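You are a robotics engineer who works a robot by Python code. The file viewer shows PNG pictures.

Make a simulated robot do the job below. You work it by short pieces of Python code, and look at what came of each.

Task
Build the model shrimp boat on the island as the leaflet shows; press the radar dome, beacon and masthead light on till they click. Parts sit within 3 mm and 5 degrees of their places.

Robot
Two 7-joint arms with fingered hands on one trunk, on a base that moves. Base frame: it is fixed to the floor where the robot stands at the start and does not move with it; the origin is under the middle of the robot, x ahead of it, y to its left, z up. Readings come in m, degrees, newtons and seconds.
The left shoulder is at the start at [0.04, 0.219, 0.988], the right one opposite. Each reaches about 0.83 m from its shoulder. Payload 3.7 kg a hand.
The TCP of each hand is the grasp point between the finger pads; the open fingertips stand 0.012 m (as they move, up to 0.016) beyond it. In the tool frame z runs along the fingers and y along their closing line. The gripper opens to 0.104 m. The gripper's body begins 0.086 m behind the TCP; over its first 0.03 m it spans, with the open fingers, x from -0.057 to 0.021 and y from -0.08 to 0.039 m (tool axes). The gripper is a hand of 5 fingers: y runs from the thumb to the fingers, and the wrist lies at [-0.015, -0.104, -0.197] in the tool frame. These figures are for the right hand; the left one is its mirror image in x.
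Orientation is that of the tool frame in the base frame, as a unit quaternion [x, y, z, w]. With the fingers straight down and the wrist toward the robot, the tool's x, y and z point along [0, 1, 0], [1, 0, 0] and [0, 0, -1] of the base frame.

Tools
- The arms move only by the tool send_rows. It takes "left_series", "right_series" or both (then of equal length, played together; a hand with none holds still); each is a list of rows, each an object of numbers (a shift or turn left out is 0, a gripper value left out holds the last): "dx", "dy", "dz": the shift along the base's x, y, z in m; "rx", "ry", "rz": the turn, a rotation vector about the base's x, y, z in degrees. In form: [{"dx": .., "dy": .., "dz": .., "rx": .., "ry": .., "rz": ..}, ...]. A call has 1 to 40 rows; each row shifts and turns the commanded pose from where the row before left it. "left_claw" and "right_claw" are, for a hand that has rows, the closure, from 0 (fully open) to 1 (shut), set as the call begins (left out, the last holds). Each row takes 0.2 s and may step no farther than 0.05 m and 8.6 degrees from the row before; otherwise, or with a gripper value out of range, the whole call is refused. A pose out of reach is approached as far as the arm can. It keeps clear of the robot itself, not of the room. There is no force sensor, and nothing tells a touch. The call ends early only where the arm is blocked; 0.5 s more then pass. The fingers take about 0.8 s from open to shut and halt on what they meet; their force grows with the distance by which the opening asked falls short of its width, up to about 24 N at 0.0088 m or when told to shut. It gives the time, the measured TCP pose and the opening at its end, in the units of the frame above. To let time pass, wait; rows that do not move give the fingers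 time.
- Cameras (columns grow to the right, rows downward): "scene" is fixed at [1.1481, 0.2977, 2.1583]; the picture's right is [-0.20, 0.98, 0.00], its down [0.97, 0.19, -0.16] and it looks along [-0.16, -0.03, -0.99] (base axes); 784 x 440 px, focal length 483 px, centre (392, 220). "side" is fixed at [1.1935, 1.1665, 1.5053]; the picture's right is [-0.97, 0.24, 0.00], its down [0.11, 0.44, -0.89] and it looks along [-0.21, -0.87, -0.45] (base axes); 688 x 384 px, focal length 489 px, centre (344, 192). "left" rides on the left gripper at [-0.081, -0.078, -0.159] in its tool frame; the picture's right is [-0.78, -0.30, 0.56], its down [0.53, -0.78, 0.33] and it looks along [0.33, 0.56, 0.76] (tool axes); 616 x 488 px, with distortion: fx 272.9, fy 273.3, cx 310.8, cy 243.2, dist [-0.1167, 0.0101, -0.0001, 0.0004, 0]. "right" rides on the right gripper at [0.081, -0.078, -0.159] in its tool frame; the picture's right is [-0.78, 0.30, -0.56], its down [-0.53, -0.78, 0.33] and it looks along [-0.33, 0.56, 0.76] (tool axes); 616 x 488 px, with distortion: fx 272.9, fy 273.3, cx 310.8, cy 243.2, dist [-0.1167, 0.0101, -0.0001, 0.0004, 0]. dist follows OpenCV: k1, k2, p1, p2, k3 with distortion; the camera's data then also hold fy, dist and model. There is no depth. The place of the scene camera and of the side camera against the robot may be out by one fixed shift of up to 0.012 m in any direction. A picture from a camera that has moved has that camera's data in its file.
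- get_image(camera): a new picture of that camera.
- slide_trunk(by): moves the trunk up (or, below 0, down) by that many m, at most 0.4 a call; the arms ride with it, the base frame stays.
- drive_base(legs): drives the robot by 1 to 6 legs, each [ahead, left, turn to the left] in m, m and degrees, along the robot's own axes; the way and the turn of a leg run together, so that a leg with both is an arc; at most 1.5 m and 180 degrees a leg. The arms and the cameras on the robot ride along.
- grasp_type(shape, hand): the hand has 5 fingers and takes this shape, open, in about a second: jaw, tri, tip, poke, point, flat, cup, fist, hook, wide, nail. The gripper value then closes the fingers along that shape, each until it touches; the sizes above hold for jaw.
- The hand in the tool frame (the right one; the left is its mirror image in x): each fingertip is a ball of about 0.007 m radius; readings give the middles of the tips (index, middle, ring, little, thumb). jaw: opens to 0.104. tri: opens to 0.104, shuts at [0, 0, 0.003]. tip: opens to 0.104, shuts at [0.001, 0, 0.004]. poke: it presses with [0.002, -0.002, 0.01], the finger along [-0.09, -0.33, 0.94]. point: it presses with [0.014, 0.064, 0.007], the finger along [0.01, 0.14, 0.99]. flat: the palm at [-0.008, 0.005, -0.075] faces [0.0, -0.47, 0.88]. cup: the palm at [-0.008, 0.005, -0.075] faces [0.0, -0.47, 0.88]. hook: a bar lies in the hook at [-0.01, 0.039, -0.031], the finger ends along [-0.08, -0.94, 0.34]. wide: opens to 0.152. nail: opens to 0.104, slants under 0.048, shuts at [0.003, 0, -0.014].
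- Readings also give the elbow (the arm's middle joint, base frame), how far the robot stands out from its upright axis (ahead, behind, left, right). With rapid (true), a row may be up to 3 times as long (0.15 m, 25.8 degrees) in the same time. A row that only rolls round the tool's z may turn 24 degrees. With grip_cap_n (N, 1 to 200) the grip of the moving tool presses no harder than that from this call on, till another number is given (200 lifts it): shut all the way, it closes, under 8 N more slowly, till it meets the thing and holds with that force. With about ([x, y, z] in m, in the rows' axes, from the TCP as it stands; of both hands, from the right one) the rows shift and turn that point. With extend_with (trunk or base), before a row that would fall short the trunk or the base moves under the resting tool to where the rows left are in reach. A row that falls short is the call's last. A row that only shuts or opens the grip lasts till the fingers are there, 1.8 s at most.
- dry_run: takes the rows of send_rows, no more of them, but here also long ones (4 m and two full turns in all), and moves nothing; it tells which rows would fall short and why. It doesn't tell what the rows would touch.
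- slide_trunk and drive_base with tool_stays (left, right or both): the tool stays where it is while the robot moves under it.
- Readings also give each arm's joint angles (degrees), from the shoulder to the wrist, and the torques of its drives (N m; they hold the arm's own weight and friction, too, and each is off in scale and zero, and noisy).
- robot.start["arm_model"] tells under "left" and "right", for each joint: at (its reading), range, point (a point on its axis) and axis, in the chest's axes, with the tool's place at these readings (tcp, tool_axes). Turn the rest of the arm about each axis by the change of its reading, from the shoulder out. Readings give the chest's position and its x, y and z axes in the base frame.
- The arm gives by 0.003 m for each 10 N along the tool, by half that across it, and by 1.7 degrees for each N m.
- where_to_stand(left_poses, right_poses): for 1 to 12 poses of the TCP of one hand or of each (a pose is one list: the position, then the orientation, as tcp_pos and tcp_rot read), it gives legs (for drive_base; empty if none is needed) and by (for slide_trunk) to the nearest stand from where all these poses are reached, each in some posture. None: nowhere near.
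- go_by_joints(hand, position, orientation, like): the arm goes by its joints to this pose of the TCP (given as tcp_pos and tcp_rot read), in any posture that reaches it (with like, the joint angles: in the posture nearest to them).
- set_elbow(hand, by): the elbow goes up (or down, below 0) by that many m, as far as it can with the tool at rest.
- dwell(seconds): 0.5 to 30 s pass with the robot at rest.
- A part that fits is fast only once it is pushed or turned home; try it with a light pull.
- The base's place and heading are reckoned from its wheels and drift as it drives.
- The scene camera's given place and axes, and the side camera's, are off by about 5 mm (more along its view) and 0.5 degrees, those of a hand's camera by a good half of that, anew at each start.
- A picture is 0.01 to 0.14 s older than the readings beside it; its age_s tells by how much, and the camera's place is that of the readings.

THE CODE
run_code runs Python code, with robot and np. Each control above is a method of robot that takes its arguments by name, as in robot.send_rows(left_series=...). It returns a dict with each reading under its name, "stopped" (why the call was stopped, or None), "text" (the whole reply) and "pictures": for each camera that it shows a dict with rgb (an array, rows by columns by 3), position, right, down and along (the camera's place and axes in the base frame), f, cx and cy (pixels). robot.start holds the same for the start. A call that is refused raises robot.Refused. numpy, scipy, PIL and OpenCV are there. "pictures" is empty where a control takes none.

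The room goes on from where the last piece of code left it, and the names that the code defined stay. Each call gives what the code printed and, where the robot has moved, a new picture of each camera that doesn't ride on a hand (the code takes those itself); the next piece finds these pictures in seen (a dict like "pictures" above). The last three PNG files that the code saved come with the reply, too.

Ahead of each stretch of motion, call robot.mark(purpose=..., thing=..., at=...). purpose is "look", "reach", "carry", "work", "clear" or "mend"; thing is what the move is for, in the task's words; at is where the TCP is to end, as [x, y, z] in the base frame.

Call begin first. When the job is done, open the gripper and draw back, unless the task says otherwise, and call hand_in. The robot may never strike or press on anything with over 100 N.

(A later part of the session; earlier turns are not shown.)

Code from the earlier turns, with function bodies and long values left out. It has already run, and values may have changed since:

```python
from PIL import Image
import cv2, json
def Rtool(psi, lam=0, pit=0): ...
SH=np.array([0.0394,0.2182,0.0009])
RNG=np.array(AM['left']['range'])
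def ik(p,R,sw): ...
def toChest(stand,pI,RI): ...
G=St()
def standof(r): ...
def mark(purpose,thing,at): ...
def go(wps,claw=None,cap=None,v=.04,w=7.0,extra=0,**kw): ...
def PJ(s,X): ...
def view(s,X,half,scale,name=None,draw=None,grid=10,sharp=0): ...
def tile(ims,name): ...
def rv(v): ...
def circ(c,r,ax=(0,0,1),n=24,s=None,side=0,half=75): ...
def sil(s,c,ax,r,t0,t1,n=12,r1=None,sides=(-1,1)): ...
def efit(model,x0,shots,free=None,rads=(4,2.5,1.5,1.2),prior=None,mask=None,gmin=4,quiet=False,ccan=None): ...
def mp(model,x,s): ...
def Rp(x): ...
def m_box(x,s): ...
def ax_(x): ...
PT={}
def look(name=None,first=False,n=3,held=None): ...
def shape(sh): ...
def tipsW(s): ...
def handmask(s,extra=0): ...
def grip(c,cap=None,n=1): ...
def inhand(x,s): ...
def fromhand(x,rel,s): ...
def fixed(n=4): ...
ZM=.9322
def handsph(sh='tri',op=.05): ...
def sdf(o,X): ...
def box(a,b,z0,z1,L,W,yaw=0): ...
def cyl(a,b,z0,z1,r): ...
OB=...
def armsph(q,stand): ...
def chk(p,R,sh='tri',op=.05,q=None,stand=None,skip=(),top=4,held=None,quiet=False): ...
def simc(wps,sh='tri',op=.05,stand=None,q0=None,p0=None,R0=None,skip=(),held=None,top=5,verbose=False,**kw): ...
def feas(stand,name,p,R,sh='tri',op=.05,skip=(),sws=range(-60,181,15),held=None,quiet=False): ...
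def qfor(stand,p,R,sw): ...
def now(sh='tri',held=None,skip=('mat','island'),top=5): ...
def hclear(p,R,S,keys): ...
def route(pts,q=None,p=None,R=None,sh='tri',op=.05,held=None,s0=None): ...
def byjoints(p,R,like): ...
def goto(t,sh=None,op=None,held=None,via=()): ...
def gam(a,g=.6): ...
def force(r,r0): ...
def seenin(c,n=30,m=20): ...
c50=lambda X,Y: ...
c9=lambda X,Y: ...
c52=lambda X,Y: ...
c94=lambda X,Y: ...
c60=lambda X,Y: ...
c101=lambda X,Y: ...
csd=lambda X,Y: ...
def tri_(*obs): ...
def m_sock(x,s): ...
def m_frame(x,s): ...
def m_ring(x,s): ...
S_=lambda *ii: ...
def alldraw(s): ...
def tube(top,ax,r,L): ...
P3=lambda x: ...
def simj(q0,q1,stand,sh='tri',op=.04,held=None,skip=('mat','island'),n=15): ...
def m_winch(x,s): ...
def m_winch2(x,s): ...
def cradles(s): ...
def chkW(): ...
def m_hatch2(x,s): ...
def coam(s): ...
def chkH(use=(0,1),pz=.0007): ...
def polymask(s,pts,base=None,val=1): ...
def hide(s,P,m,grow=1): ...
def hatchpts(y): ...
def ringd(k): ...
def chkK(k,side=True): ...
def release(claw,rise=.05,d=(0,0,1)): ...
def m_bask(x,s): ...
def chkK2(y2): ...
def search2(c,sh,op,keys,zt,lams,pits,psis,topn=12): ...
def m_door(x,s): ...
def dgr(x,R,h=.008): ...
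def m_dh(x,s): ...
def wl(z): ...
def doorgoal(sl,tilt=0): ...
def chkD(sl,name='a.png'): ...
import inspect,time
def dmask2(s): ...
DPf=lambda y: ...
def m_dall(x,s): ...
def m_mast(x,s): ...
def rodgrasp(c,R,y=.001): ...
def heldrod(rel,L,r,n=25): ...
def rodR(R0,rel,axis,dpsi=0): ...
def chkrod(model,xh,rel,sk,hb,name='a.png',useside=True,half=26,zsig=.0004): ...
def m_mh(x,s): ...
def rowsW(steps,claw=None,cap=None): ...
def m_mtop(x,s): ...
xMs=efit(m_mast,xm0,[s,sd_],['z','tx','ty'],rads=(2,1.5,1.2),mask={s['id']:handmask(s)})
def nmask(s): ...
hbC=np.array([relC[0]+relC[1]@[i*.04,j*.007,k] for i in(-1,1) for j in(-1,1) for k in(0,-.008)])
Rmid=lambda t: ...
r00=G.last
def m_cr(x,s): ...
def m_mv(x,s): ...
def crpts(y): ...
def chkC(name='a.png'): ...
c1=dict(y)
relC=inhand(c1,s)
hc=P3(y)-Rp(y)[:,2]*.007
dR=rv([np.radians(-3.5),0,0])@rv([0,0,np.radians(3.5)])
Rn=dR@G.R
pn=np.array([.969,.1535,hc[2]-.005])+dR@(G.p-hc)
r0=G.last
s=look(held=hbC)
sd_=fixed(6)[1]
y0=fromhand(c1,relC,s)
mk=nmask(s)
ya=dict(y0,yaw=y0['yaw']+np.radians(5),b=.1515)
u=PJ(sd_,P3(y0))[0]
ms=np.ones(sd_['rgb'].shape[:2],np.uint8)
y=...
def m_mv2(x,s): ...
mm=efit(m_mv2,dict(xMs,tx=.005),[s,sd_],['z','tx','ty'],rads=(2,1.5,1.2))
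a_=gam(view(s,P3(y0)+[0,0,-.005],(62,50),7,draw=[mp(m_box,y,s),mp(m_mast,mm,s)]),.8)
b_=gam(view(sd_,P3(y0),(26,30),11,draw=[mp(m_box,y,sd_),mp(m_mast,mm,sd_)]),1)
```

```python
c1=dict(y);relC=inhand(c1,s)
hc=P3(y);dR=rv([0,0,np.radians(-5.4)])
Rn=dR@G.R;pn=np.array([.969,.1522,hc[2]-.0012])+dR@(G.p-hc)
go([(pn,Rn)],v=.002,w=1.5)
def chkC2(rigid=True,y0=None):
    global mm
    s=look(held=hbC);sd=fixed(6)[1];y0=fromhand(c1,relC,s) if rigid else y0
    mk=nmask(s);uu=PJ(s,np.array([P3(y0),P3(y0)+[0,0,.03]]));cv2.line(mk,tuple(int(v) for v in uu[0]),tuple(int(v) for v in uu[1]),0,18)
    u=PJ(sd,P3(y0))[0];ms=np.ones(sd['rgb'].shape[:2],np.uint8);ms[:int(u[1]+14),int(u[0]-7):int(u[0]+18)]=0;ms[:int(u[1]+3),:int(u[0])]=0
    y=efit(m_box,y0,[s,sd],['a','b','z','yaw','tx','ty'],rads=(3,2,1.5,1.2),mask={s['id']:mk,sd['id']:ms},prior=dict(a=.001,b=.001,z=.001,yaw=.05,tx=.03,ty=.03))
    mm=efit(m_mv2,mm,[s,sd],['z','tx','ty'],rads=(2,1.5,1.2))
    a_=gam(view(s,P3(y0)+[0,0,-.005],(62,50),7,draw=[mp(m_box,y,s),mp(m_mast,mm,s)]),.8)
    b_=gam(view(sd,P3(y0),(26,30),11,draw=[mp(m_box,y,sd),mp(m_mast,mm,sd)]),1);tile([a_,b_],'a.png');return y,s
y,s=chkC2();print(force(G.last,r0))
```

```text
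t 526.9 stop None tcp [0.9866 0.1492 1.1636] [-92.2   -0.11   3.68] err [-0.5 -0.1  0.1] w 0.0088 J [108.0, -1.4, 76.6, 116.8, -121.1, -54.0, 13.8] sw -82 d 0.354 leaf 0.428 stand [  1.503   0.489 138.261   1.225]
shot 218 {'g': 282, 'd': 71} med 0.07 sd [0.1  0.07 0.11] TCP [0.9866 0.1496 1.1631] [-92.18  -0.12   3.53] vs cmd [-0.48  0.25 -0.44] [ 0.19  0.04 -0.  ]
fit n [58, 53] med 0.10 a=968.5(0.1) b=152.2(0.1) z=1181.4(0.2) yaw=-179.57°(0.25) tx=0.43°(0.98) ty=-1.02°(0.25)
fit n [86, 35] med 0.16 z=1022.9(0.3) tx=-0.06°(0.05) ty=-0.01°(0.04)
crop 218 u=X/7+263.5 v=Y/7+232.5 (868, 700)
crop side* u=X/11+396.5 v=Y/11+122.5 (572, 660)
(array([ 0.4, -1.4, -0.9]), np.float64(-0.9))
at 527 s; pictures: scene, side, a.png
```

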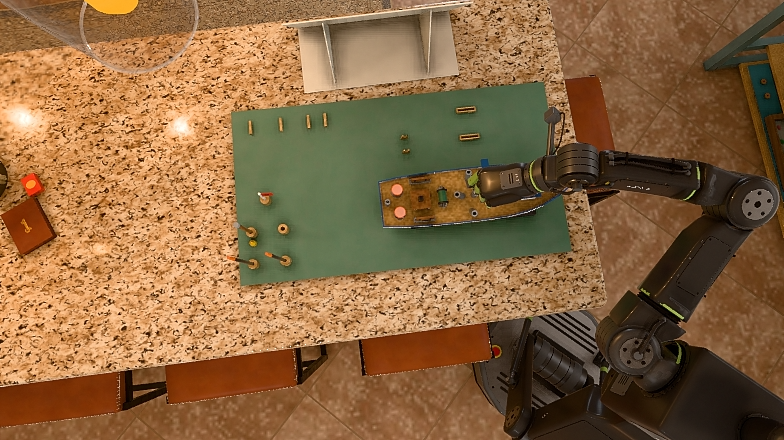

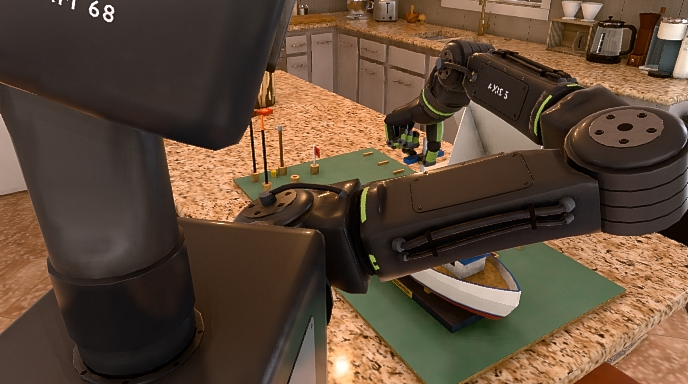

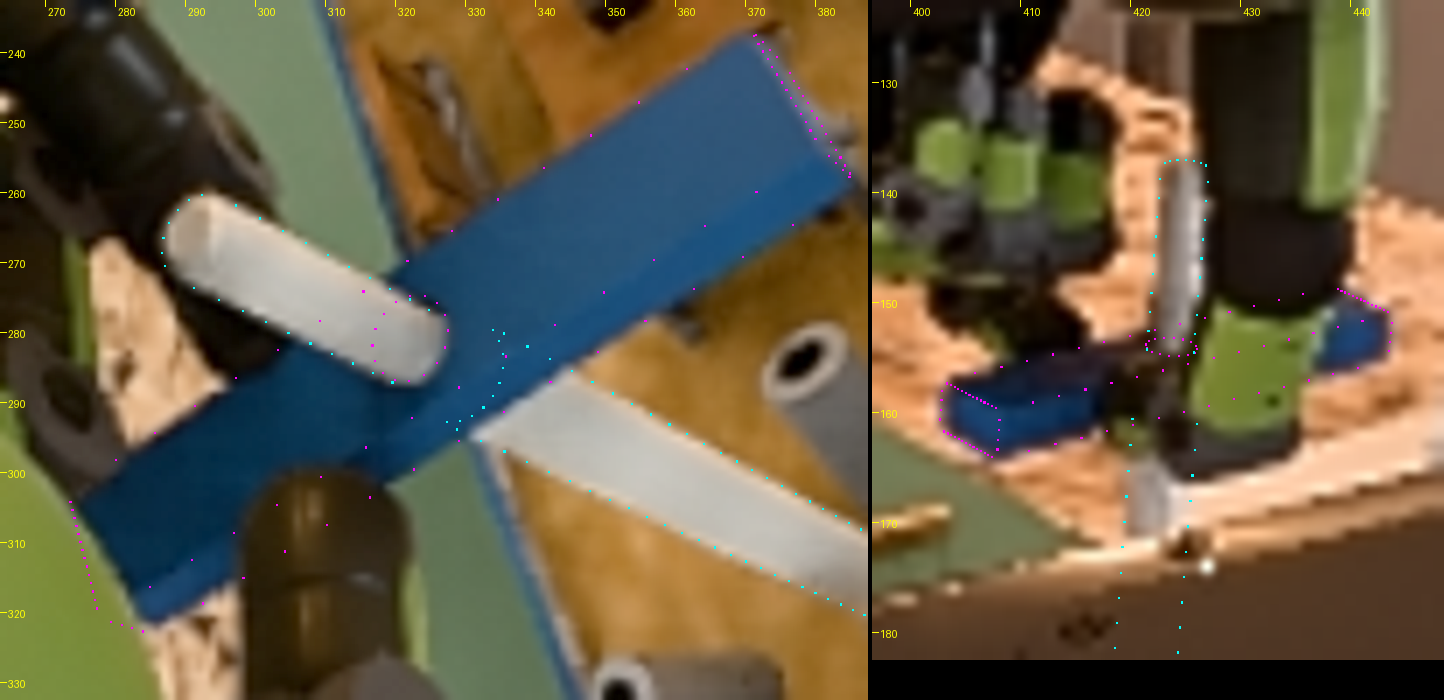

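```python
mark('clear','crosstree',G.p+[0,0,.07])
grip(.72,200,n=3)
y,s=chkC2(False,y)
```

```text
t 528.5 stop None tcp [0.9867 0.1491 1.1633] [-92.2   -0.11   3.68] err [ 0.1 -0.5  0.2] w 0.0299 J [108.0, -1.3, 76.6, 116.9, -121.1, -53.9, 13.8] sw -82 d 0.354 leaf 0.428 stand [  1.503   0.489 138.261   1.225]
tips [[-0.0025, 0.022, -0.0146], [0.0081, -0.0041, -0.0488], [0.025, -0.0071, -0.0565], [0.037, -0.0083, -0.0622], [-0.0021, -0.0219, -0.0149]]
shot 219 {'g': 300, 'd': 97} med 0.07 sd [0.09 0.06 0.1 ] TCP [0.9867 0.1495 1.1629] [-92.13  -0.11   3.54] vs cmd [ 0.09 -0.13 -0.25] [-0.02 -0.02  0.05]
fit n [70, 52] med 0.13 a=968.3(0.1) b=152.3(0.1) z=1181.0(0.2) yaw=-179.34°(0.27) tx=-0.01°(0.89) ty=-0.65°(0.34)
fit n [87, 32] med 0.18 z=1022.8(0.3) tx=-0.16°(0.07) ty=0.04°(0.05)
crop 219 u=X/7+263.5 v=Y/7+231.5 (868, 700)
crop side* u=X/11+396.5 v=Y/11+123.5 (572, 660)
at 529 s; pictures: scene, side, a.png
```

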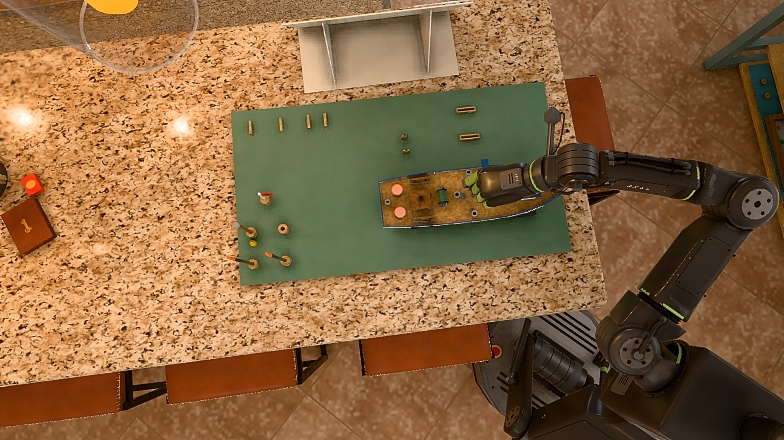

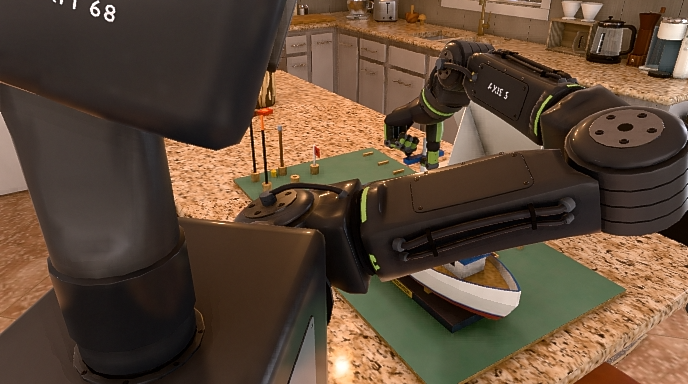

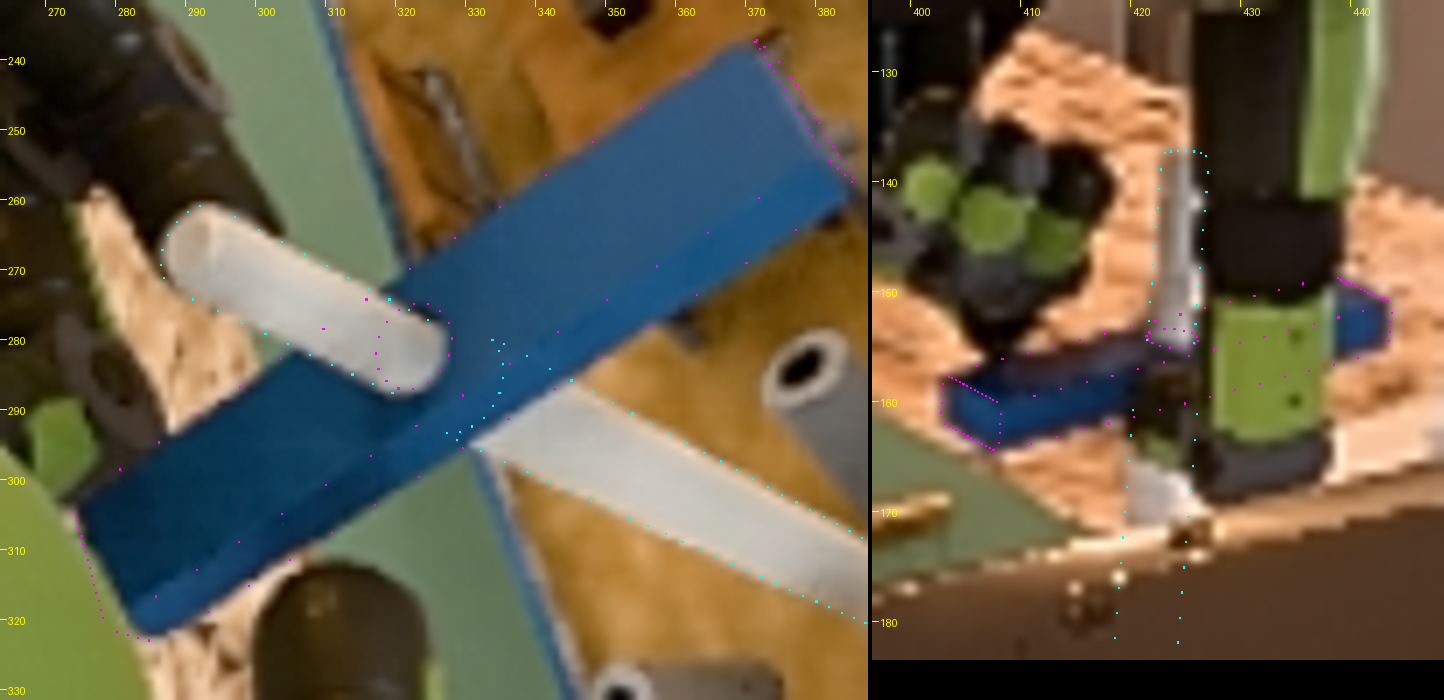

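```python
xCr=dict(y);xMs=dict(mm)
OB['mast']=cyl(.969,.1527,1.02,1.2115,.005);OB['cross']=box(.9687,.1524,1.173,1.181,.08,.014,.6)
print(PT['yellow'],OB['yellow'],OB['boom'],OB['boomcap'],OB['h_boom'],OB['out1'],OB['cloth'],OB['flag'],OB['lamp'])
cy=(1.0155,-.4035)
allk=['boom','boomcap','h_boom','out1','h_out1','out2','h_out2','h_mast','flag','h_flag','cloth']
t0=time.time()
for sh,op in (('tri',.022),('tip',.022)):
    print(sh,search2(cy,sh,op,allk,.013,range(-60,61,10),range(-30,46,15),range(0,360,10),topn=8))
print(time.time()-t0)
```

```text
{'a': 1.0155250746674562, 'b': -0.4035133178526641, 'z': 0.9322, 'r': 0.0069920839555170896, 'H': 0.020621385922921464, 'd': 0.006} ('cyl', array([ 1.0155, -0.4035,  0.9322]), 0.0073, 0.019000000000000017) ('cyl', array([ 0.9884, -0.4039,  0.94  ]), 0.0043, 0.14000000000000012) ('cyl', array([ 0.9884, -0.4039,  1.068 ]), 0.0057, 0.01200000000000001) ('cyl', array([ 0.9884, -0.4039,  0.9322]), 0.012, 0.023799999999999932) ('cyl', array([ 1.0683, -0.4044,  0.94  ]), 0.0036, 0.19799999999999995) ('box', array([ 0.9075, -0.346 ,  1.004 ]), array([[1., 0., 0.],
       [0., 1., 0.],
       [0., 0., 1.]]), array([0.0015, 0.0145, 0.012 ])) ('cyl', array([ 0.9088, -0.3627,  0.94  ]), 0.003, 0.07600000000000007) ('cyl', array([ 0.82, -0.36,  1.58]), 0.09, 0.6200000000000001)
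tri [(4.3, 80, -30, 0), (4.0, 90, -50, 15), (4.0, 80, -50, 30), (3.8, 300, -10, 15), (3.8, 70, -50, 30), (3.4, 80, -50, 15), (3.3, 60, -30, 15), (3.2, 70, -30, 0)]
tip [(4.4, 70, 60, -30), (3.8, 300, -10, 15), (3.6, 90, 60, -15), (2.5, 40, 60, -30), (2.2, 80, 60, -15), (1.9, 110, 60, 0), (1.7, 280, 40, -15), (1.7, 260, 50, -30)]
3.896132230758667
at 529 s; pictures: none, as the robot has not moved
```

```python
for sh,op in (('tri',.020),('tip',.020)):
    res=search2(cy,sh,op,allk,.014,range(-30,21,4),range(-12,31,4),range(255,335,4),topn=8);print(sh,res)
    _,psi,lam,pit=res[0];R=Rtool(psi,lam,pit);p=np.array([*cy,ZM+.014])-R@[0,0,.0035]
    chk(p,R,sh,op,skip=('yellow','mat','island'),top=6)
print('after shifting the boom to the mast holder')
OB['boom2']=cyl(.989,-.3238,.94,1.08,.0057)
k2=[k for k in allk if k not in('boom','boomcap')]+['boom2']
for sh,op in (('tri',.022),):
    print(sh,search2(cy,sh,op,k2,.013,range(-30,31,5),range(-10,21,5),range(0,360,10),topn=14))
    print(sh,search2(cy,sh,op,k2,.013,[-5,0,5],[0,3],range(0,360,5),topn=14))
OB.pop('boom2')
```

```text
tri [(6.3, 291, -6, 20), (5.4, 295, -6, 16), (5.2, 295, -6, 20), (4.9, 283, -2, 20), (4.8, 295, -10, 20), (4.7, 287, -2, 16), (4.4, 295, -10, 24), (4.4, 291, -2, 16)]
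h_boom/thumb 6.3 out1/ring 7.1 out2/palm 8.1 boom/palm 10.5 boomcap/palm 17.4 h_out1/middle 19.6
tip [(6.3, 291, -6, 20), (5.4, 295, -6, 16), (5.2, 295, -6, 20), (4.9, 283, -2, 20), (4.8, 295, -10, 20), (4.7, 287, -2, 16), (4.4, 295, -10, 24), (4.4, 291, -2, 16)]
h_boom/thumb 6.3 out1/ring 7.1 out2/palm 8.1 boom/palm 10.5 boomcap/palm 17.4 h_mast/thumb 23.2
after shifting the boom to the mast holder
tri [(10.2, 80, 5, -5), (10.2, 80, -5, 5), (10.2, 80, -10, 5), (10.2, 80, -15, 5), (10.1, 80, 5, 0), (10.1, 80, 0, 5), (10.1, 80, 0, 0), (10.1, 80, -5, 10), (10.0, 80, 5, 5), (10.0, 80, 0, 10), (10.0, 80, 0, -5), (10.0, 80, -5, 0), (10.0, 80, -10, 10), (10.0, 80, -10, 0)]
tri [(10.1, 80, 5, 0), (10.1, 80, 0, 3), (10.1, 80, 0, 0), (10.1, 80, -5, 3), (10.0, 80, 5, 3), (10.0, 80, -5, 0), (8.8, 85, 5, 3), (8.8, 85, 5, 0), (8.8, 85, 0, 3), (8.8, 85, 0, 0), (8.8, 85, -5, 3), (8.8, 85, -5, 0), (8.7, 75, 5, 0), (8.7, 75, -5, 3)]
at 529 s; pictures: none, as the robot has not moved
```

```python
OB['boom2']=cyl(.989,-.3238,.94,1.08,.0057);OB['out1b']=cyl(.989,-.3238,.94,1.138,.0037)
k2=[k for k in allk if k not in('boom','boomcap')]+['boom2'];k3=[k for k in allk if k!='out1']+['out1b']
for nm,kk in (('boom moved',k2),('out1 moved',k3)):
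    print(nm)
    for ps in (range(60,121,5),range(125,200,5),range(200,265,5),range(265,320,5)):
        print('  ',search2(cy,'tri',.022,kk,.013,range(-40,41,5),[-6,0,6],ps,topn=5))
OB.pop('boom2');OB.pop('out1b');
```

```text
boom moved
   [(10.3, 80, -10, 6), (10.3, 80, -15, 6), (10.2, 80, -5, 6), (10.1, 80, 5, 0), (10.1, 80, 5, -6)]
   [(-3.0, 125, -40, -6), (-3.2, 125, -35, -6), (-3.4, 125, -30, -6), (-3.6, 125, -25, -6), (-3.9, 125, -20, -6)]
   [(1.9, 255, 10, -6), (0.5, 260, 35, -6), (0.2, 260, 10, -6), (0.1, 260, 40, -6), (0.1, 255, 40, -6)]
   [(9.1, 280, 35, 6), (8.8, 275, 40, 6), (8.5, 280, 40, 6), (7.9, 280, 30, 0), (7.4, 285, 30, 6)]
out1 moved
   [(8.8, 90, 40, 6), (8.8, 85, 40, 6), (8.8, 80, 40, 6), (8.8, 80, 35, 6), (8.3, 85, 35, 6)]
   [(-2.0, 125, 40, 6), (-2.5, 125, 35, 6), (-3.0, 125, 30, 6), (-3.0, 125, -40, -6), (-3.2, 125, 40, 0)]
   [(3.1, 260, -30, -6), (3.0, 260, -25, -6), (1.9, 260, -30, 6), (1.4, 255, -30, -6), (1.3, 255, -25, -6)]
   [(3.0, 265, -30, -6), (2.6, 265, -25, -6), (1.6, 270, -30, -6), (-1.8, 295, 40, -6), (-1.8, 290, 40, -6)]
at 529 s; pictures: none, as the robot has not moved
```

```python
R_=lambda psi,lam=0,pit=1.3:Rtool(psi,lam,pit)
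skb=('boom','boomcap','h_boom','mat','island')
for stt in [(1.70,-.2,105,1.225),(1.70,-.22,100,1.225),(1.70,-.24,95,1.225),(1.70,-.19,112,1.225)]:
    print(stt)
    for psi in (100,120,140):
        feas(stt,' boom pick %d'%psi,np.array([.9884,-.4039,1.044]),R_(psi),'tri',.025,skip=skb,sws=range(-120,61,15))
    feas(stt,' boom put 120',np.array([.989,-.3238,1.044]),R_(120),'tri',.025,skip=skb,sws=range(-120,61,15))
    feas(stt,' yellow',np.array([*cy,ZM+.0165]),R_(80),'tri',.022,skip=('boom','boomcap','yellow','mat','island'),sws=range(-120,61,15))
    for psi in (130,150):
        feas(stt,' top %d'%psi,np.array([.969,.1525,1.235]),R_(psi),'tri',.022,skip=('mat','island','mast'),sws=range(-120,61,15))
```

```text
(1.7, -0.2, 105, 1.225)
 boom pick 100 d 0.569 sw [-60] [60] best 0 20 out1 100 [  30.  120. -124.   50. -144.  -83. -122.] | hand out1/palm 57 flag/middle 66 cloth/middle 69
 boom pick 120 d 0.533 sw [-75] [60] best -15 24 out1 95 [  13.  123. -123.   66. -123.  -73. -120.] | hand out1/thumb 45 flag/middle 60 cloth/middle 63
 boom pick 140 d 0.495 sw [-90] [15] best -45 28 out1 79 [ -21.  119. -118.   79.  -90.  -78. -117.] | hand out1/thumb 33 flag/middle 58 cloth/middle 62
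 boom put 120 d 0.494 sw [-75] [60] best -45 24 out1 63 [ -33.  123. -105.   80.  -94.  -84. -127.] | hand out1/wrist 37 out2/thumb 45 cloth/middle 63
 yellow d 0.581 sw [0] [60] best 60 13 out1 38 [  85.  123. -117.   44.  151.  -87. -117.] | hand h_boom/thumb 10 h_out1/index 26 out1/palm 28
 top 130 d 0.568 sw [-120] [60] best -60 39 cross 219 [123.  16.  99.  51. -99. -68. -45.] | hand cross/middle 43 dome/index 135 funnel/index 135
 top 150 d 0.559 sw [-120] [60] best -105 34 cross 208 [103.  13.  64.  55. -72. -81. -23.] | hand cross/thumb 43 funnel/index 135 dome/index 136
(1.7, -0.22, 100, 1.225)
 boom pick 100 d 0.568 sw [-15] [60] best 0 15 out1 100 [  37.  123. -132.   51. -144.  -83. -122.] | hand out1/palm 57 flag/middle 66 cloth/middle 69
 boom pick 120 d 0.532 sw [-75] [60] best 0 18 out1 97 [  30.  129. -127.   67. -137.  -66. -114.] | hand out1/thumb 45 flag/middle 60 cloth/middle 63
 boom pick 140 d 0.494 sw [-90] [15] best -60 23 out1 74 [ -30.  112. -124.   80.  -79.  -87. -117.] | hand out1/thumb 33 flag/middle 58 cloth/middle 62
 boom put 120 d 0.493 sw [-75] [60] best -45 26 out1 63 [ -26.  121. -113.   80.  -94.  -84. -127.] | hand out1/wrist 37 out2/thumb 45 cloth/middle 63
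 yellow d 0.580 sw [60] [60] best 60 13 out1 39 [  86.  129. -118.   44.  151.  -87. -116.] | hand h_boom/thumb 10 h_out1/index 26 out1/palm 28
 top 130 d 0.568 sw [-120] [60] best -60 43 cross 219 [124.  20.  96.  51. -99. -68. -45.] | hand cross/middle 43 dome/index 135 funnel/index 135
 top 150 d 0.559 sw [-120] [60] best -90 38 cross 213 [110.  15.  75.  55. -85. -74. -24.] | hand cross/thumb 43 funnel/index 135 dome/index 136
(1.7, -0.24, 95, 1.225)
 boom pick 100 d 0.569 sw [0] [60] best 0 8 out1 100 [  43.  126. -139.   51. -144.  -83. -122.] | hand out1/palm 57 flag/middle 66 cloth/middle 69
 boom pick 120 d 0.533 sw [-75] [15] best 0 13 out1 97 [  35.  132. -134.   66. -137.  -66. -114.] | hand out1/thumb 45 flag/middle 60 cloth/middle 63
 boom pick 140 d 0.495 sw [-90] [15] best -75 18 out1 65 [ 137.   76.   55.   80.  -67.  -97. -114.] | hand out1/thumb 33 flag/middle 58 cloth/middle 62
 boom put 120 d 0.494 sw [-75] [15] best -45 25 out1 63 [ -18.  119. -122.   80.  -94.  -84. -126.] | hand out1/wrist 37 out2/thumb 45 cloth/middle 63
 yellow d 0.581 sw [60] [60] best 60 13 out1 39 [  86.  133. -118.   44.  151.  -87. -116.] | hand h_boom/thumb 10 h_out1/index 26 out1/palm 28
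 top 130 d 0.569 sw [-120] [60] best -60 45 cross 219 [ 125.   24.   93.   51. -100.  -68.  -45.] | hand cross/middle 43 dome/index 135 funnel/index 135
 top 150 d 0.560 sw [-120] [60] best -75 42 cross 215 [117.  19.  84.  55. -98. -66. -24.] | hand cross/thumb 43 funnel/index 135 dome/index 136
(1.7, -0.19, 112, 1.225)
 boom pick 100 d 0.564 sw [-60] [60] best -15 29 out1 99 [   1.  116. -108.   53. -130.  -86. -126.] | hand out1/palm 57 flag/middle 66 cloth/middle 69
 boom pick 120 d 0.528 sw [-75] [60] best -45 28 out1 86 [ -32.  118. -105.   68.  -96.  -87. -125.] | hand out1/thumb 45 flag/middle 60 cloth/middle 63
 boom pick 140 d 0.490 sw [-90] [60] best -60 28 out1 75 [ 129.   58.   79.   81.  -78.  -87. -116.] | hand out1/thumb 33 flag/middle 58 cloth/middle 62
 boom put 120 d 0.491 sw [-75] [60] best -45 32 out1 63 [ 137.   51.   87.   81.  -93.  -83. -126.] | hand out1/wrist 37 out2/thumb 45 cloth/middle 63
 yellow d 0.576 sw [-30] [60] best -15 27 out1 26 [   3.  103. -109.   46. -137.  -88. -143.] | hand h_boom/thumb 10 h_out1/index 26 out1/palm 28
 top 130 d 0.580 sw [-120] [60] best -60 35 cross 219 [ 121.   12.  104.   45. -101.  -68.  -40.] | hand cross/middle 43 dome/index 135 funnel/index 135
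 top 150 d 0.572 sw [-120] [60] best -105 31 cross 209 [103.   8.  66.  49. -73. -79. -19.] | hand cross/thumb 43 funnel/index 135 dome/index 136
at 529 s; pictures: none, as the robot has not moved
```

```python
print(RNG.T)
OB['boom2']=cyl(.989,-.3238,.94,1.08,.0057)
def bestq(stand,p,R,keys,sws=range(-120,61,15),famB=False):
    pc,Rc_=toChest(stand,p,R);res=[]
    for sw in sws:
        s=ik(pc,Rc_,sw)
        if s is None: return None
        for m,q in s[0]:
            if q[5]>0 or q[1]>147 or q[1]<-23 or m<5: continue
            if famB and q[2]<0: continue
            A_=np.vstack(list(armsph(q,stand).values()));cl=min(float((sdf(OB[k],A_[:,:3])-A_[:,3]).min()) for k in keys)
            res.append((min(m/25,cl/.03,(.6-np.linalg.norm(s[2]-SH))/.035),sw,round(m),round(cl*1e3),round(np.linalg.norm(s[2]-SH),3),np.round(q)))
    return max(res,key=lambda x:x[0]) if res else None
cands=[(80,0,0),(80,10,0),(80,20,0),(80,30,0),(85,20,5),(85,10,6),(90,30,6),(280,35,6),(280,30,0),(285,20,6),(285,10,10),(290,0,10)]
S=np.vstack(list(handsph('tri',.021).values()))
for c in cands:
    R=Rtool(*c);p=np.array([*cy,ZM+.013])-R@[0,0,.0035];hc=hclear(p,R,S,k2);o=[]
    for b in (-.6,-.5,-.4,-.3,-.2,-.1,0):
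        for h in (95,110,125):
            for z in (1.225,1.13):
                r=bestq((1.70,b,h,z),p,R,['out1','out2','boom2'],famB=True)
                if r: o.append((round(r[0],2),b,h,z,r[1:]))
    o.sort(key=lambda x:-x[0]);print(c,'hand %.1f'%(hc*1e3));[print('    ',x) for x in o[:2]]
    o2=[x for x in o if x[1]>=-.25][:1];print('   fwd',o2)
OB.pop('boom2');
```

```text
[[ -66.  -23. -147.    2. -164. -115. -172.]
 [ 170.  147.  147.  144.  164.  115.  172.]]
(80, 0, 0) hand 9.9
     (np.float64(1.31), -0.6, 95, 1.225, (-45, 33, 43, np.float64(0.509), array([ 115.,   48.,  114.,   75.,  -92.,  -80., -136.])))
     (np.float64(1.29), -0.5, 110, 1.13, (-30, 32, 44, np.float64(0.5), array([ 133.,   36.,  115.,   78., -111.,  -79., -131.])))
   fwd [(np.float64(0.85), -0.2, 125, 1.225, (-15, 21, 34, np.float64(0.563), array([ 132.,   65.,  126.,   53., -134.,  -82., -141.])))]
(80, 10, 0) hand 9.4
     (np.float64(1.29), -0.6, 110, 1.13, (-45, 32, 47, np.float64(0.482), array([ 121.,   21.,  115.,   84.,  -89.,  -77., -135.])))
     (np.float64(1.25), -0.6, 110, 1.225, (-60, 31, 41, np.float64(0.488), array([ 101.,   21.,  116.,   82.,  -71.,  -82., -140.])))
   fwd [(np.float64(0.73), -0.2, 125, 1.13, (-15, 18, 33, np.float64(0.528), array([ 152.,   52.,  106.,   68., -130.,  -81., -150.])))]
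(80, 20, 0) hand -8.4
     (np.float64(1.15), -0.5, 125, 1.225, (60, 29, 63, np.float64(0.462), array([-36., 104.,   6.,  89., 135., -25., -76.])))
     (np.float64(1.04), -0.6, 110, 1.13, (-60, 26, 46, np.float64(0.447), array([ 112.,   13.,  107.,   94.,  -71.,  -83., -146.])))
   fwd [(np.float64(0.34), -0.2, 125, 1.13, (-15, 9, 41, np.float64(0.5), array([ 156.,   49.,  102.,   78., -122.,  -76., -163.])))]
(80, 30, 0) hand -17.9
     (np.float64(1.07), -0.6, 125, 1.13, (60, 27, 69, np.float64(0.449), array([-39., 116.,  20.,  93., 109., -21., -42.])))
     (np.float64(0.86), -0.6, 110, 1.225, (-90, 21, 57, np.float64(0.426), array([  81.,    6.,  101.,   99.,  -35.,  -94., -149.])))
   fwd []
(85, 20, 5) hand -6.9
     (np.float64(1.05), -0.6, 110, 1.13, (-60, 26, 55, np.float64(0.439), array([ 111.,   13.,  107.,   96.,  -67.,  -85., -146.])))
     (np.float64(1.0), -0.6, 110, 1.225, (-75, 25, 51, np.float64(0.45), array([  91.,   13.,  109.,   93.,  -48.,  -90., -146.])))
   fwd [(np.float64(0.39), -0.2, 125, 1.13, (-15, 10, 50, np.float64(0.502), array([ 157.,   51.,  101.,   77., -119.,  -78., -162.])))]
(85, 10, 6) hand 8.6
     (np.float64(1.3), -0.6, 110, 1.13, (-45, 33, 59, np.float64(0.471), array([ 120.,   22.,  114.,   87.,  -83.,  -79., -137.])))
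     (np.float64(1.21), -0.6, 110, 1.225, (-60, 30, 51, np.float64(0.48), array([ 101.,   22.,  116.,   84.,  -65.,  -85., -141.])))
   fwd [(np.float64(0.78), -0.2, 125, 1.13, (-30, 19, 27, np.float64(0.532), array([ 140.,   53.,  102.,   67., -113.,  -92., -153.])))]
(90, 30, 6) hand -18.3
     (np.float64(1.15), -0.6, 125, 1.13, (60, 29, 78, np.float64(0.434), array([-37., 115.,  17.,  97.,  87., -17., -14.])))
     (np.float64(0.97), -0.6, 110, 1.13, (-75, 24, 68, np.float64(0.4), array([ 100.,    5.,  100.,  106.,  -47.,  -90., -148.])))
   fwd [(np.float64(0.21), 0, 125, 1.13, (-60, 6, 35, np.float64(0.593), array([ 159.,   82.,   50.,   36.,  -77., -109., -162.])))]
(280, 35, 6) hand 8.8
     (0.44, -0.3, 95, 1.13, (-90, 13, 13, np.float64(0.581), array([  85.,   66.,   95.,   44., -141., -102.,   56.])))
     (np.float64(0.41), -0.2, 110, 1.13, (-105, 11, 13, np.float64(0.586), array([  77.,   56.,   87.,   41., -128., -104.,   51.])))
   fwd [(np.float64(0.41), -0.2, 110, 1.13, (-105, 11, 13, np.float64(0.586), array([  77.,   56.,   87.,   41., -128., -104.,   51.])))]
(280, 30, 0) hand 7.6
     (np.float64(0.64), -0.3, 95, 1.225, (-90, 20, 19, np.float64(0.578), array([  68.,   65.,  114.,   46., -130.,  -95.,   64.])))
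     (0.6, -0.2, 110, 1.13, (-75, 15, 18, np.float64(0.576), array([  99.,   56.,   96.,   47., -149.,  -94.,   59.])))
   fwd [(0.6, -0.2, 110, 1.13, (-75, 15, 18, np.float64(0.576), array([  99.,   56.,   96.,   47., -149.,  -94.,   59.])))]
(285, 20, 6) hand -14.6
     (0.86, -0.2, 95, 1.225, (-90, 27, 26, np.float64(0.566), array([  63.,   70.,  120.,   52., -133.,  -81.,   65.])))
     (0.81, -0.2, 110, 1.225, (-90, 31, 24, np.float64(0.559), array([  76.,   48.,  105.,   55., -132.,  -84.,   68.])))
   fwd [(0.86, -0.2, 95, 1.225, (-90, 27, 26, np.float64(0.566), array([  63.,   70.,  120.,   52., -133.,  -81.,   65.])))]
(285, 10, 10) hand -40.7
     (0.7, -0.4, 95, 1.225, (-75, 19, 21, np.float64(0.535), array([  88.,   43.,  110.,   65., -145.,  -79.,   90.])))
     (0.7, -0.4, 95, 1.13, (-90, 26, 21, np.float64(0.526), array([  89.,   41.,   91.,   69., -137.,  -89.,   77.])))
   fwd [(0.7, -0.2, 95, 1.225, (-90, 32, 21, np.float64(0.534), array([  70.,   62.,  114.,   66., -132.,  -68.,   69.])))]
(290, 0, 10) hand -31.1
     (0.71, -0.4, 95, 1.225, (-90, 33, 21, np.float64(0.519), array([  78.,   37.,  103.,   71., -131.,  -80.,   93.])))
     (0.71, -0.4, 95, 1.13, (-90, 28, 21, np.float64(0.509), array([  89.,   37.,   91.,   75., -136.,  -85.,   86.])))
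   fwd [(0.71, -0.2, 95, 1.225, (-105, 35, 21, np.float64(0.515), array([  57.,   55.,  112.,   73., -115.,  -71.,   71.])))]
at 529 s; pictures: none, as the robot has not moved
```

```python
OB['boom2']=cyl(.989,-.3238,.94,1.08,.0057)
Ry=R_(80,0,1.3);py=np.array([*cy,ZM+.013])-Ry@[0,0,.0037]
for stt in [(1.70,-.35,120,1.225),(1.70,-.42,115,1.225),(1.70,-.45,120,1.225),(1.70,-.35,130,1.225)]:
    print(stt)
    for nm,p,R,ks in (('pick',np.array([.9884,-.4039,1.044]),R_(125),['out1','out2']),('put',np.array([.989,-.3238,1.044]),R_(125),['out1','out2']),('yel',py,Ry,['out1','out2','boom2'])):
        print('  ',nm,[(sw,(lambda r:r[2:5] if r else None)(bestq(stt,p,R,ks,sws=[sw],famB=True))) for sw in (-90,-75,-60,-45,-30,-15)])
OB.pop('boom2');
```

```text
(1.7, -0.35, 120, 1.225)
   pick [(-90, (11, 56, np.float64(0.459))), (-75, (20, 73, np.float64(0.459))), (-60, (31, 84, np.float64(0.459))), (-45, (42, 92, np.float64(0.459))), (-30, (33, 95, np.float64(0.459))), (-15, (21, 95, np.float64(0.459)))]
   put [(-90, (16, 54, np.float64(0.452))), (-75, (26, 60, np.float64(0.452))), (-60, (36, 60, np.float64(0.452))), (-45, (36, 60, np.float64(0.452))), (-30, (29, 60, np.float64(0.452))), (-15, (23, 60, np.float64(0.452)))]
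   yel [(-90, None), (-75, (9, -4, np.float64(0.523))), (-60, (18, 14, np.float64(0.523))), (-45, (25, 30, np.float64(0.523))), (-30, (22, 43, np.float64(0.523))), (-15, (18, 56, np.float64(0.523)))]
(1.7, -0.42, 115, 1.225)
   pick [(-90, (14, 59, np.float64(0.448))), (-75, (23, 75, np.float64(0.448))), (-60, (34, 87, np.float64(0.448))), (-45, (41, 93, np.float64(0.448))), (-30, (33, 95, np.float64(0.448))), (-15, (21, 95, np.float64(0.448)))]
   put [(-90, (20, 54, np.float64(0.45))), (-75, (30, 60, np.float64(0.45))), (-60, (39, 60, np.float64(0.45))), (-45, (35, 60, np.float64(0.45))), (-30, (28, 60, np.float64(0.45))), (-15, (21, 60, np.float64(0.45)))]
   yel [(-90, None), (-75, (11, 0, np.float64(0.511))), (-60, (20, 19, np.float64(0.511))), (-45, (27, 34, np.float64(0.511))), (-30, (23, 49, np.float64(0.511))), (-15, (18, 61, np.float64(0.511)))]
(1.7, -0.45, 120, 1.225)
   pick [(-90, (18, 64, np.float64(0.454))), (-75, (27, 78, np.float64(0.454))), (-60, (38, 88, np.float64(0.454))), (-45, (34, 94, np.float64(0.454))), (-30, (27, 95, np.float64(0.454))), (-15, (20, 95, np.float64(0.454)))]
   put [(-90, (25, 54, np.float64(0.464))), (-75, (28, 60, np.float64(0.464))), (-60, (31, 60, np.float64(0.464))), (-45, (29, 60, np.float64(0.464))), (-30, (20, 60, np.float64(0.464))), (-15, (11, 60, np.float64(0.464)))]
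   yel [(-90, None), (-75, (13, 8, np.float64(0.516))), (-60, (22, 25, np.float64(0.516))), (-45, (23, 39, np.float64(0.516))), (-30, (16, 53, np.float64(0.516))), (-15, (8, 64, np.float64(0.516)))]
(1.7, -0.35, 130, 1.225)
   pick [(-90, (15, 60, np.float64(0.471))), (-75, (24, 75, np.float64(0.471))), (-60, (34, 86, np.float64(0.471))), (-45, (33, 92, np.float64(0.471))), (-30, (25, 95, np.float64(0.471))), (-15, (18, 95, np.float64(0.471)))]
   put [(-90, (20, 54, np.float64(0.47))), (-75, (28, 60, np.float64(0.47))), (-60, (30, 60, np.float64(0.47))), (-45, (27, 60, np.float64(0.47))), (-30, (18, 60, np.float64(0.47))), (-15, (10, 60, np.float64(0.47)))]
   yel [(-90, None), (-75, (11, 2, np.float64(0.534))), (-60, (19, 18, np.float64(0.534))), (-45, (22, 32, np.float64(0.534))), (-30, (13, 45, np.float64(0.534))), (-15, None)]
at 529 s; pictures: none, as the robot has not moved
```

```python
Y=(1.70,-.40,116,1.225);st=standof(G.last)
p1=G.p+[0.004,0,.065]
q,_,_=simc([(p1,G.R)],sh='nail',op=.03,skip=('mat','island'),v=.02)
route([(1.70,.37,131),Y[:3]],q=q,p=p1,R=G.R,sh='nail',op=.03)
Rb=R_(125);pb=rodgrasp([.9884,-.4039,1.040],Rb)
qh=qfor(Y,pb+[0,0,.11],Rb,-45);print(np.round(qh));simj(q,qh,Y,op=.104)
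simc([(pb,Rb)],op=.025,stand=Y,q0=qh,p0=pb+[0,0,.11],R0=Rb,skip=('mat','island'),v=.02);
```

```text
rows 5 margin [ 58.  22.  71.  28.  35.  54. 157.] dmax 0.382 end q [ 112.   -1.   69.  110. -129.  -61.   15.] sw -84 | cross/thumb@0 5.2 mast/thumb@0 14.7 funnel/thumb@0 84.8 dome/thumb@0 92.9 whroof/thumb@0 103.3
[-0.223 -0.057 -7.263] base centre to isl 0.244 | arm ('mast', 'thumb') 31 hand ends [1.15 0.1  1.23]
[ -0.644   0.426 -15.   ] base centre to st2 0.270 | arm ('out1', 'index') 106 hand ends [ 1.1  -0.52  1.23]
[ 135.   23.   95.   88.  -95.  -78. -104.]
path [[1.1, -0.52, 1.23], [1.08, -0.5, 1.2], [1.06, -0.48, 1.18], [1.04, -0.46, 1.16], [1.01, -0.43, 1.15]] zmin 1.153 | boomcap/index@0.7 52 boom/index@0.7 52 out1/thumb@0.9 53 out2/index@1.0 100
rows 7 margin [36. 46. 41. 51. 70. 38. 56.] dmax 0.464 end q [ 128.   30.  106.   93.  -86.  -69. -116.] sw -42 | boomcap/thumb@4 7.3 boom/thumb@4 8.7 out1/thumb@6 42.2 flag/middle@6 59.7 cloth/middle@6 62.8
at 529 s; pictures: none, as the robot has not moved
```

```python
go([(G.p+[0,0,.015],G.R),(p1,G.R)],v=.02)
s=look();sc_,sd_=fixed(4)
y=efit(m_box,xCr,[s],['a','b','yaw'],rads=(2,1.5,1.2),mask={s['id']:nmask(s)})
a_=gam(view(s,P3(xCr),(62,50),6,draw=[mp(m_box,y,s)]),.8);a_.save('b.png')
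mark('reach','boom (it stands in the way of the masthead light)',pb)
r=goto(Y[:3],sh='nail',via=[(1.70,.37,131)])
s=look(first=True);print(standof(G.last))
Image.fromarray(s['rgb']).save('a.png')
```

```text
t 530.0 stop None tcp [0.9906 0.1491 1.2271] [-92.2   -0.08   3.45] err [-0.  -0.4 -0.8] w 0.0299 J [113.0, -1.1, 68.4, 110.8, -128.9, -61.1, 14.2] sw -83 d 0.380 leaf 0.458 stand [  1.503   0.489 138.263   1.224]
shot 220 {'g': 311, 'd': 58} med 0.06 sd [0.13 0.1  0.13] TCP [0.9905 0.1493 1.2283] [-92.15  -0.08   3.5 ] vs cmd [-0.19 -0.15  0.41] [ 0.04 -0.03 -0.01]
fit n [95] med 0.17 a=968.8(0.1) b=152.2(0.1) yaw=-179.60°(0.16)
crop 220 u=X/6+307.5 v=Y/6+250.5 (744, 600)
[-0.223 -0.057 -7.264] base centre to isl 0.244 | arm ('mast', 'thumb') 32 hand ends [1.15 0.1  1.23]
[ -0.644   0.426 -15.   ] base centre to st2 0.270 | arm ('out1', 'index') 107 hand ends [ 1.1  -0.52  1.23]
drive t 535.6 None 
t 535.6 stop None tcp [ 1.0946 -0.4985  1.2281] [-114.37    0.03    3.67] err [0. 0. 0.] w 0.0299 J [112.9, -1.2, 68.5, 110.8, -128.9, -61.1, 14.2] sw -83 d 0.380 leaf 0.599 stand [  1.7    -0.377 116.464   1.224]
shot 221 {'g': 715, 'd': 0} med 0.14 sd [0.16 0.2  0.13] TCP [ 1.0996 -0.5208  1.2277] [-114.14   -0.11    3.59] vs cmd [ 5.11 -1.45 -0.36] [0.13 0.09 0.22]
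(np.float64(1.704479670726645), np.float64(-0.396351830720355), 116.6745085490447, np.float64(1.2237))
at 536 s; pictures: scene, side, b.png, a.png
```

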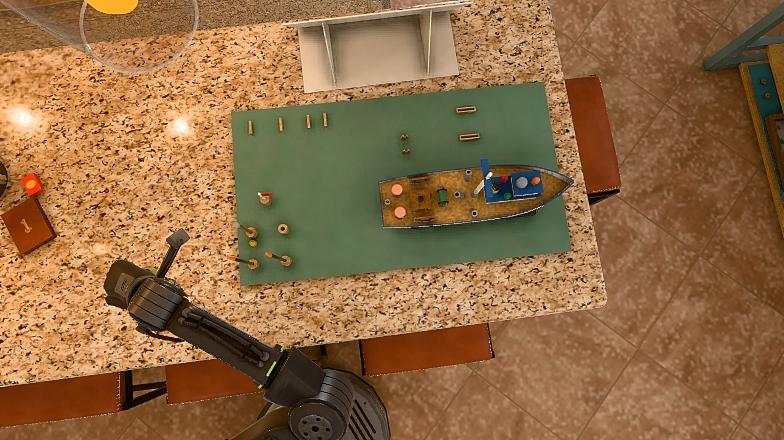

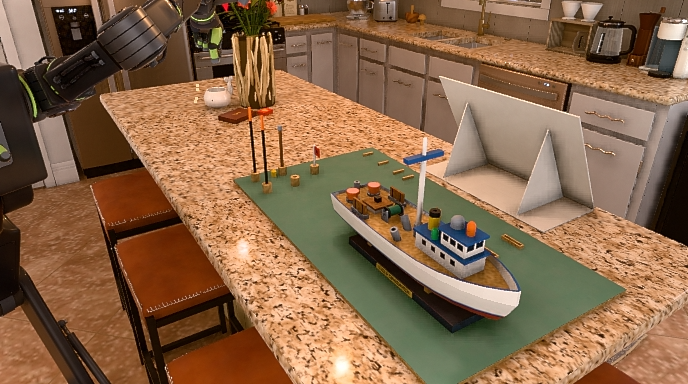

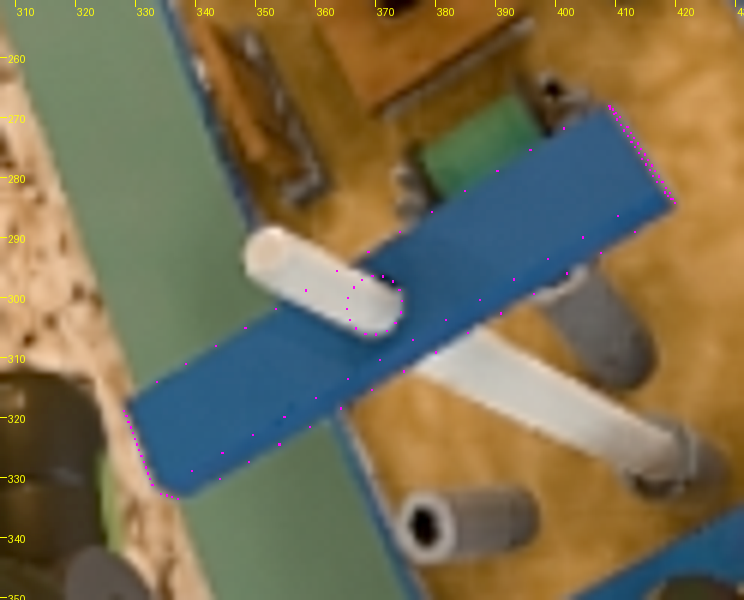

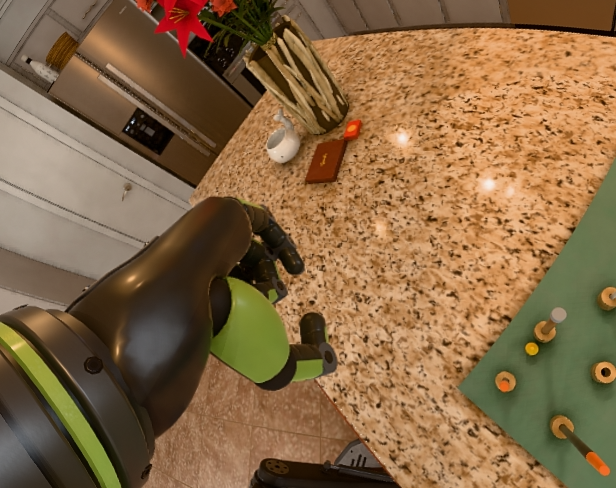

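```python
sY0=s;st=standof(G.last)
shape('tri')
ph=pb+[0,0,.11];qh=qfor(st,ph,Rb,-45);simj(G.last['left_joint angles'],qh,st,op=.104)
byjoints(ph,Rb,qh)
s=look();sY1=s;sc_,sd_=fixed(5)
def m_boom(x,s):
    ax=ax_(x);c=P3(x)
    o=sil(s,c,ax,x['r'],x['t0'],x['L']-.03,26)+sil(s,c,ax,x['r2'],x['L']-x['hc']+.002,x['L']-.001,6)+[circ(c+ax*x['L'],x['r2'],ax,16,s,-1,70)]
    if 'dist' in s: o+=[circ(c+ax*(x['L']-x['hc']),x['r2'],ax,14,s,1,60)]
    return o
xB=dict(a=.9884,b=-.4039,z=.9335,tx=0.,ty=0.,r=.0043,r2=.0057,t0=.035,L=.147,hc=.012)
xB=efit(m_boom,xB,[sY0,sY1,sd_],['a','b','r','r2','L','hc','tx','ty'],rads=(2,1.5,1.2),mask={sY1['id']:handmask(sY1)},prior=dict(a=.0005,b=.0005,tx=.01,ty=.01,hc=.003))
a_=gam(view(s,[.9884,-.4039,1.01],(60,50),7,draw=[mp(m_boom,xB,s)]),.8);b_=gam(view(sd_,[.9884,-.4039,1.02],(20,35),10,draw=[mp(m_boom,xB,sd_)]),1);tile([a_,b_],'a.png')
```

```text
tri 0.0965 [[-0.0075, 0.0567, 0.004], [0.0086, 0.0547, 0.0042], [0.0246, -0.0063, -0.0546], [0.0358, -0.0087, -0.0617], [-0.0008, -0.0576, 0.002]]
path [[1.11, -0.53, 1.23], [1.09, -0.51, 1.2], [1.06, -0.48, 1.18], [1.04, -0.46, 1.16], [1.01, -0.43, 1.15]] zmin 1.152 | boomcap/index@0.8 52 boom/index@0.8 52 out1/thumb@0.9 53 out2/index@1.0 100
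t 540.1 stop None tcp [ 0.9886 -0.4041  1.1538] [125.06  -0.23   1.29] err [-0.3  0.8 -0.2] w 0.0967 J [133.4, 22.4, 93.4, 88.2, -93.2, -79.9, -103.6] sw -47 d 0.466 leaf 0.511 stand [  1.704  -0.396 116.675   1.225]
time_s: 540.1
left_tcp_pos: [1.0199, -0.099, 1.1538]
left_tcp_rot: [-0.432, 0.902, 0.011, -0.003]
left_gripper_width: 0.0967
left_shape: tri
left_fingertips: [[-0.0094, 0.0602, 0.0033], [0.0098, 0.0583, 0.0042], [0.0246, -0.0063, -0.0546], [0.0358, -0.0087, -0.0617], [0.0007, -0.0602, 0.0015]]
left_
shot 222 {'g': 921, 'd': 0} med 0.14 sd [0.08 0.05 0.04] TCP [ 0.9883 -0.4036  1.1537] [125.    -0.26   1.33] vs cmd [-0.54  1.3  -0.3 ] [ 0.17 -0.19 -0.  ]
fit n [77, 78, 71] med 0.15 a=988.6(0.4) b=-403.5(0.2) r=4.2(0.1) r2=6.0(0.1) L=141.9(0.5) hc=1.0(0.7) tx=0.11°(0.08) ty=0.09°(0.18)
crop 222 u=X/7+324.5 v=Y/7+272.5 (840, 700)
crop side* u=X/10+259.5 v=Y/10+108.5 (400, 700)
at 543 s; pictures: scene, side, a.png
```

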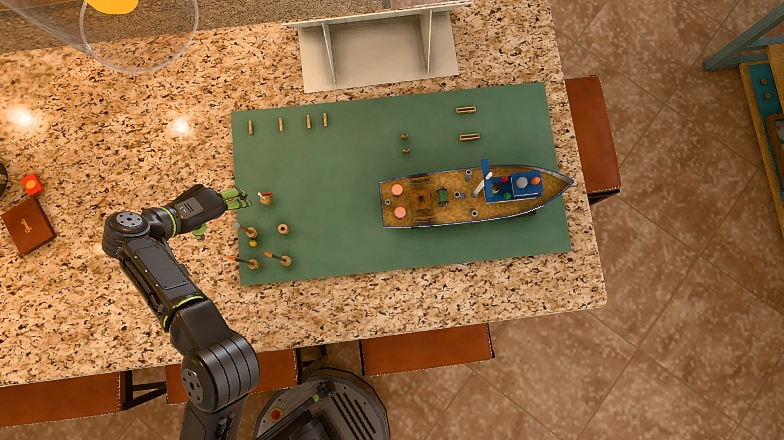

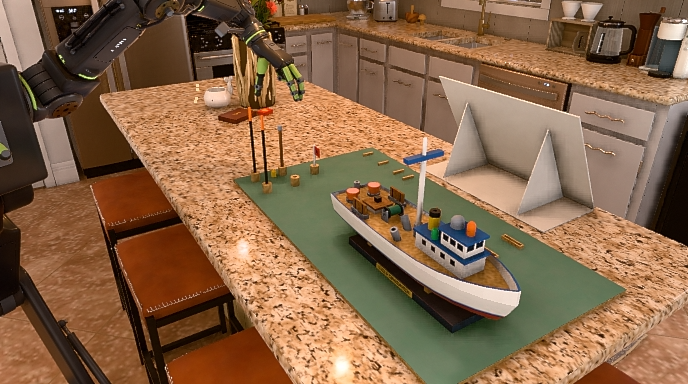

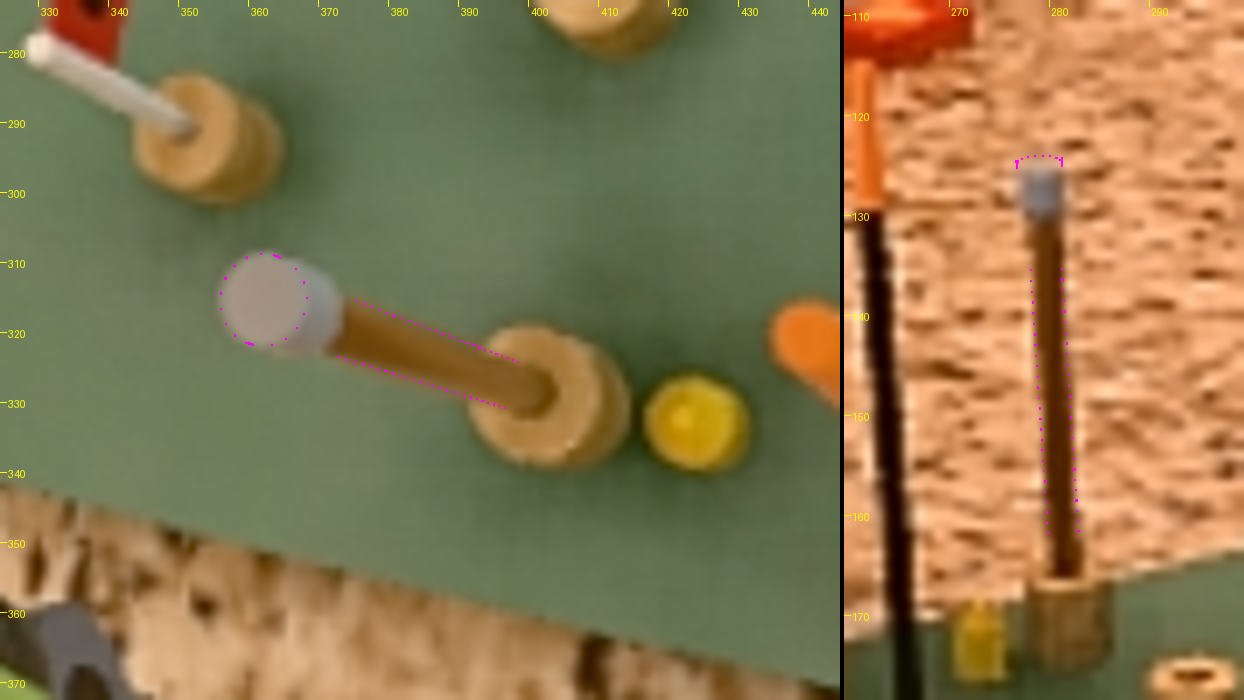

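```python
xB.update(hc=.0145,r=.0042,r2=.006)
cb=P3(xB)+ax_(xB)*.095;pb=rodgrasp(cb,Rb,y=-.0005)
wp=[(pb+[0,0,.07],Rb),(pb,Rb)]
simc(wp,op=.025,skip=('mat','island'),v=.02)
go(wp,claw=.76,v=.02)
s=look();print(G.R.T@(cb-G.p));now()
gam(view(s,(325,295),(70,55),7,draw=[mp(m_boom,xB,s),tipsW(s)]),.8).save('a.png')
```

```text
rows 8 margin [38. 47. 40. 53. 72. 36. 56.] dmax 0.470 end q [ 124.   30.  107.   91.  -83.  -71. -116.] sw -45 | boomcap/thumb@4 5.8 boom/thumb@4 7.2 out1/thumb@7 41.1 flag/middle@7 53.0 cloth/middle@7 56.2
t 547.2 stop None tcp [ 0.9897 -0.404   1.0336] [125.18   0.33   1.17] err [ 1.4 -0.5  1.1] w 0.0253 J [124.7, 28.7, 106.0, 93.8, -82.8, -71.1, -117.7] sw -46 d 0.446 leaf 0.489 stand [  1.704  -0.396 116.645   1.225]
shot 223 {'g': 671, 'd': 0} med 0.16 sd [0.08 0.07 0.04] TCP [ 0.9896 -0.4036  1.0336] [124.99   0.38   1.21] vs cmd [ 1.24 -0.12  1.04] [-0.29  0.26  0.  ]
[0.0007 0.0003 0.0051]
boom/thumb 8.2 boomcap/ring 11.6 out1/thumb 39.4 flag/middle 54.4 cloth/middle 57.7
crop 223 u=X/7+254.5 v=Y/7+239.5 (980, 770)
at 547 s; pictures: scene, side, a.png
```

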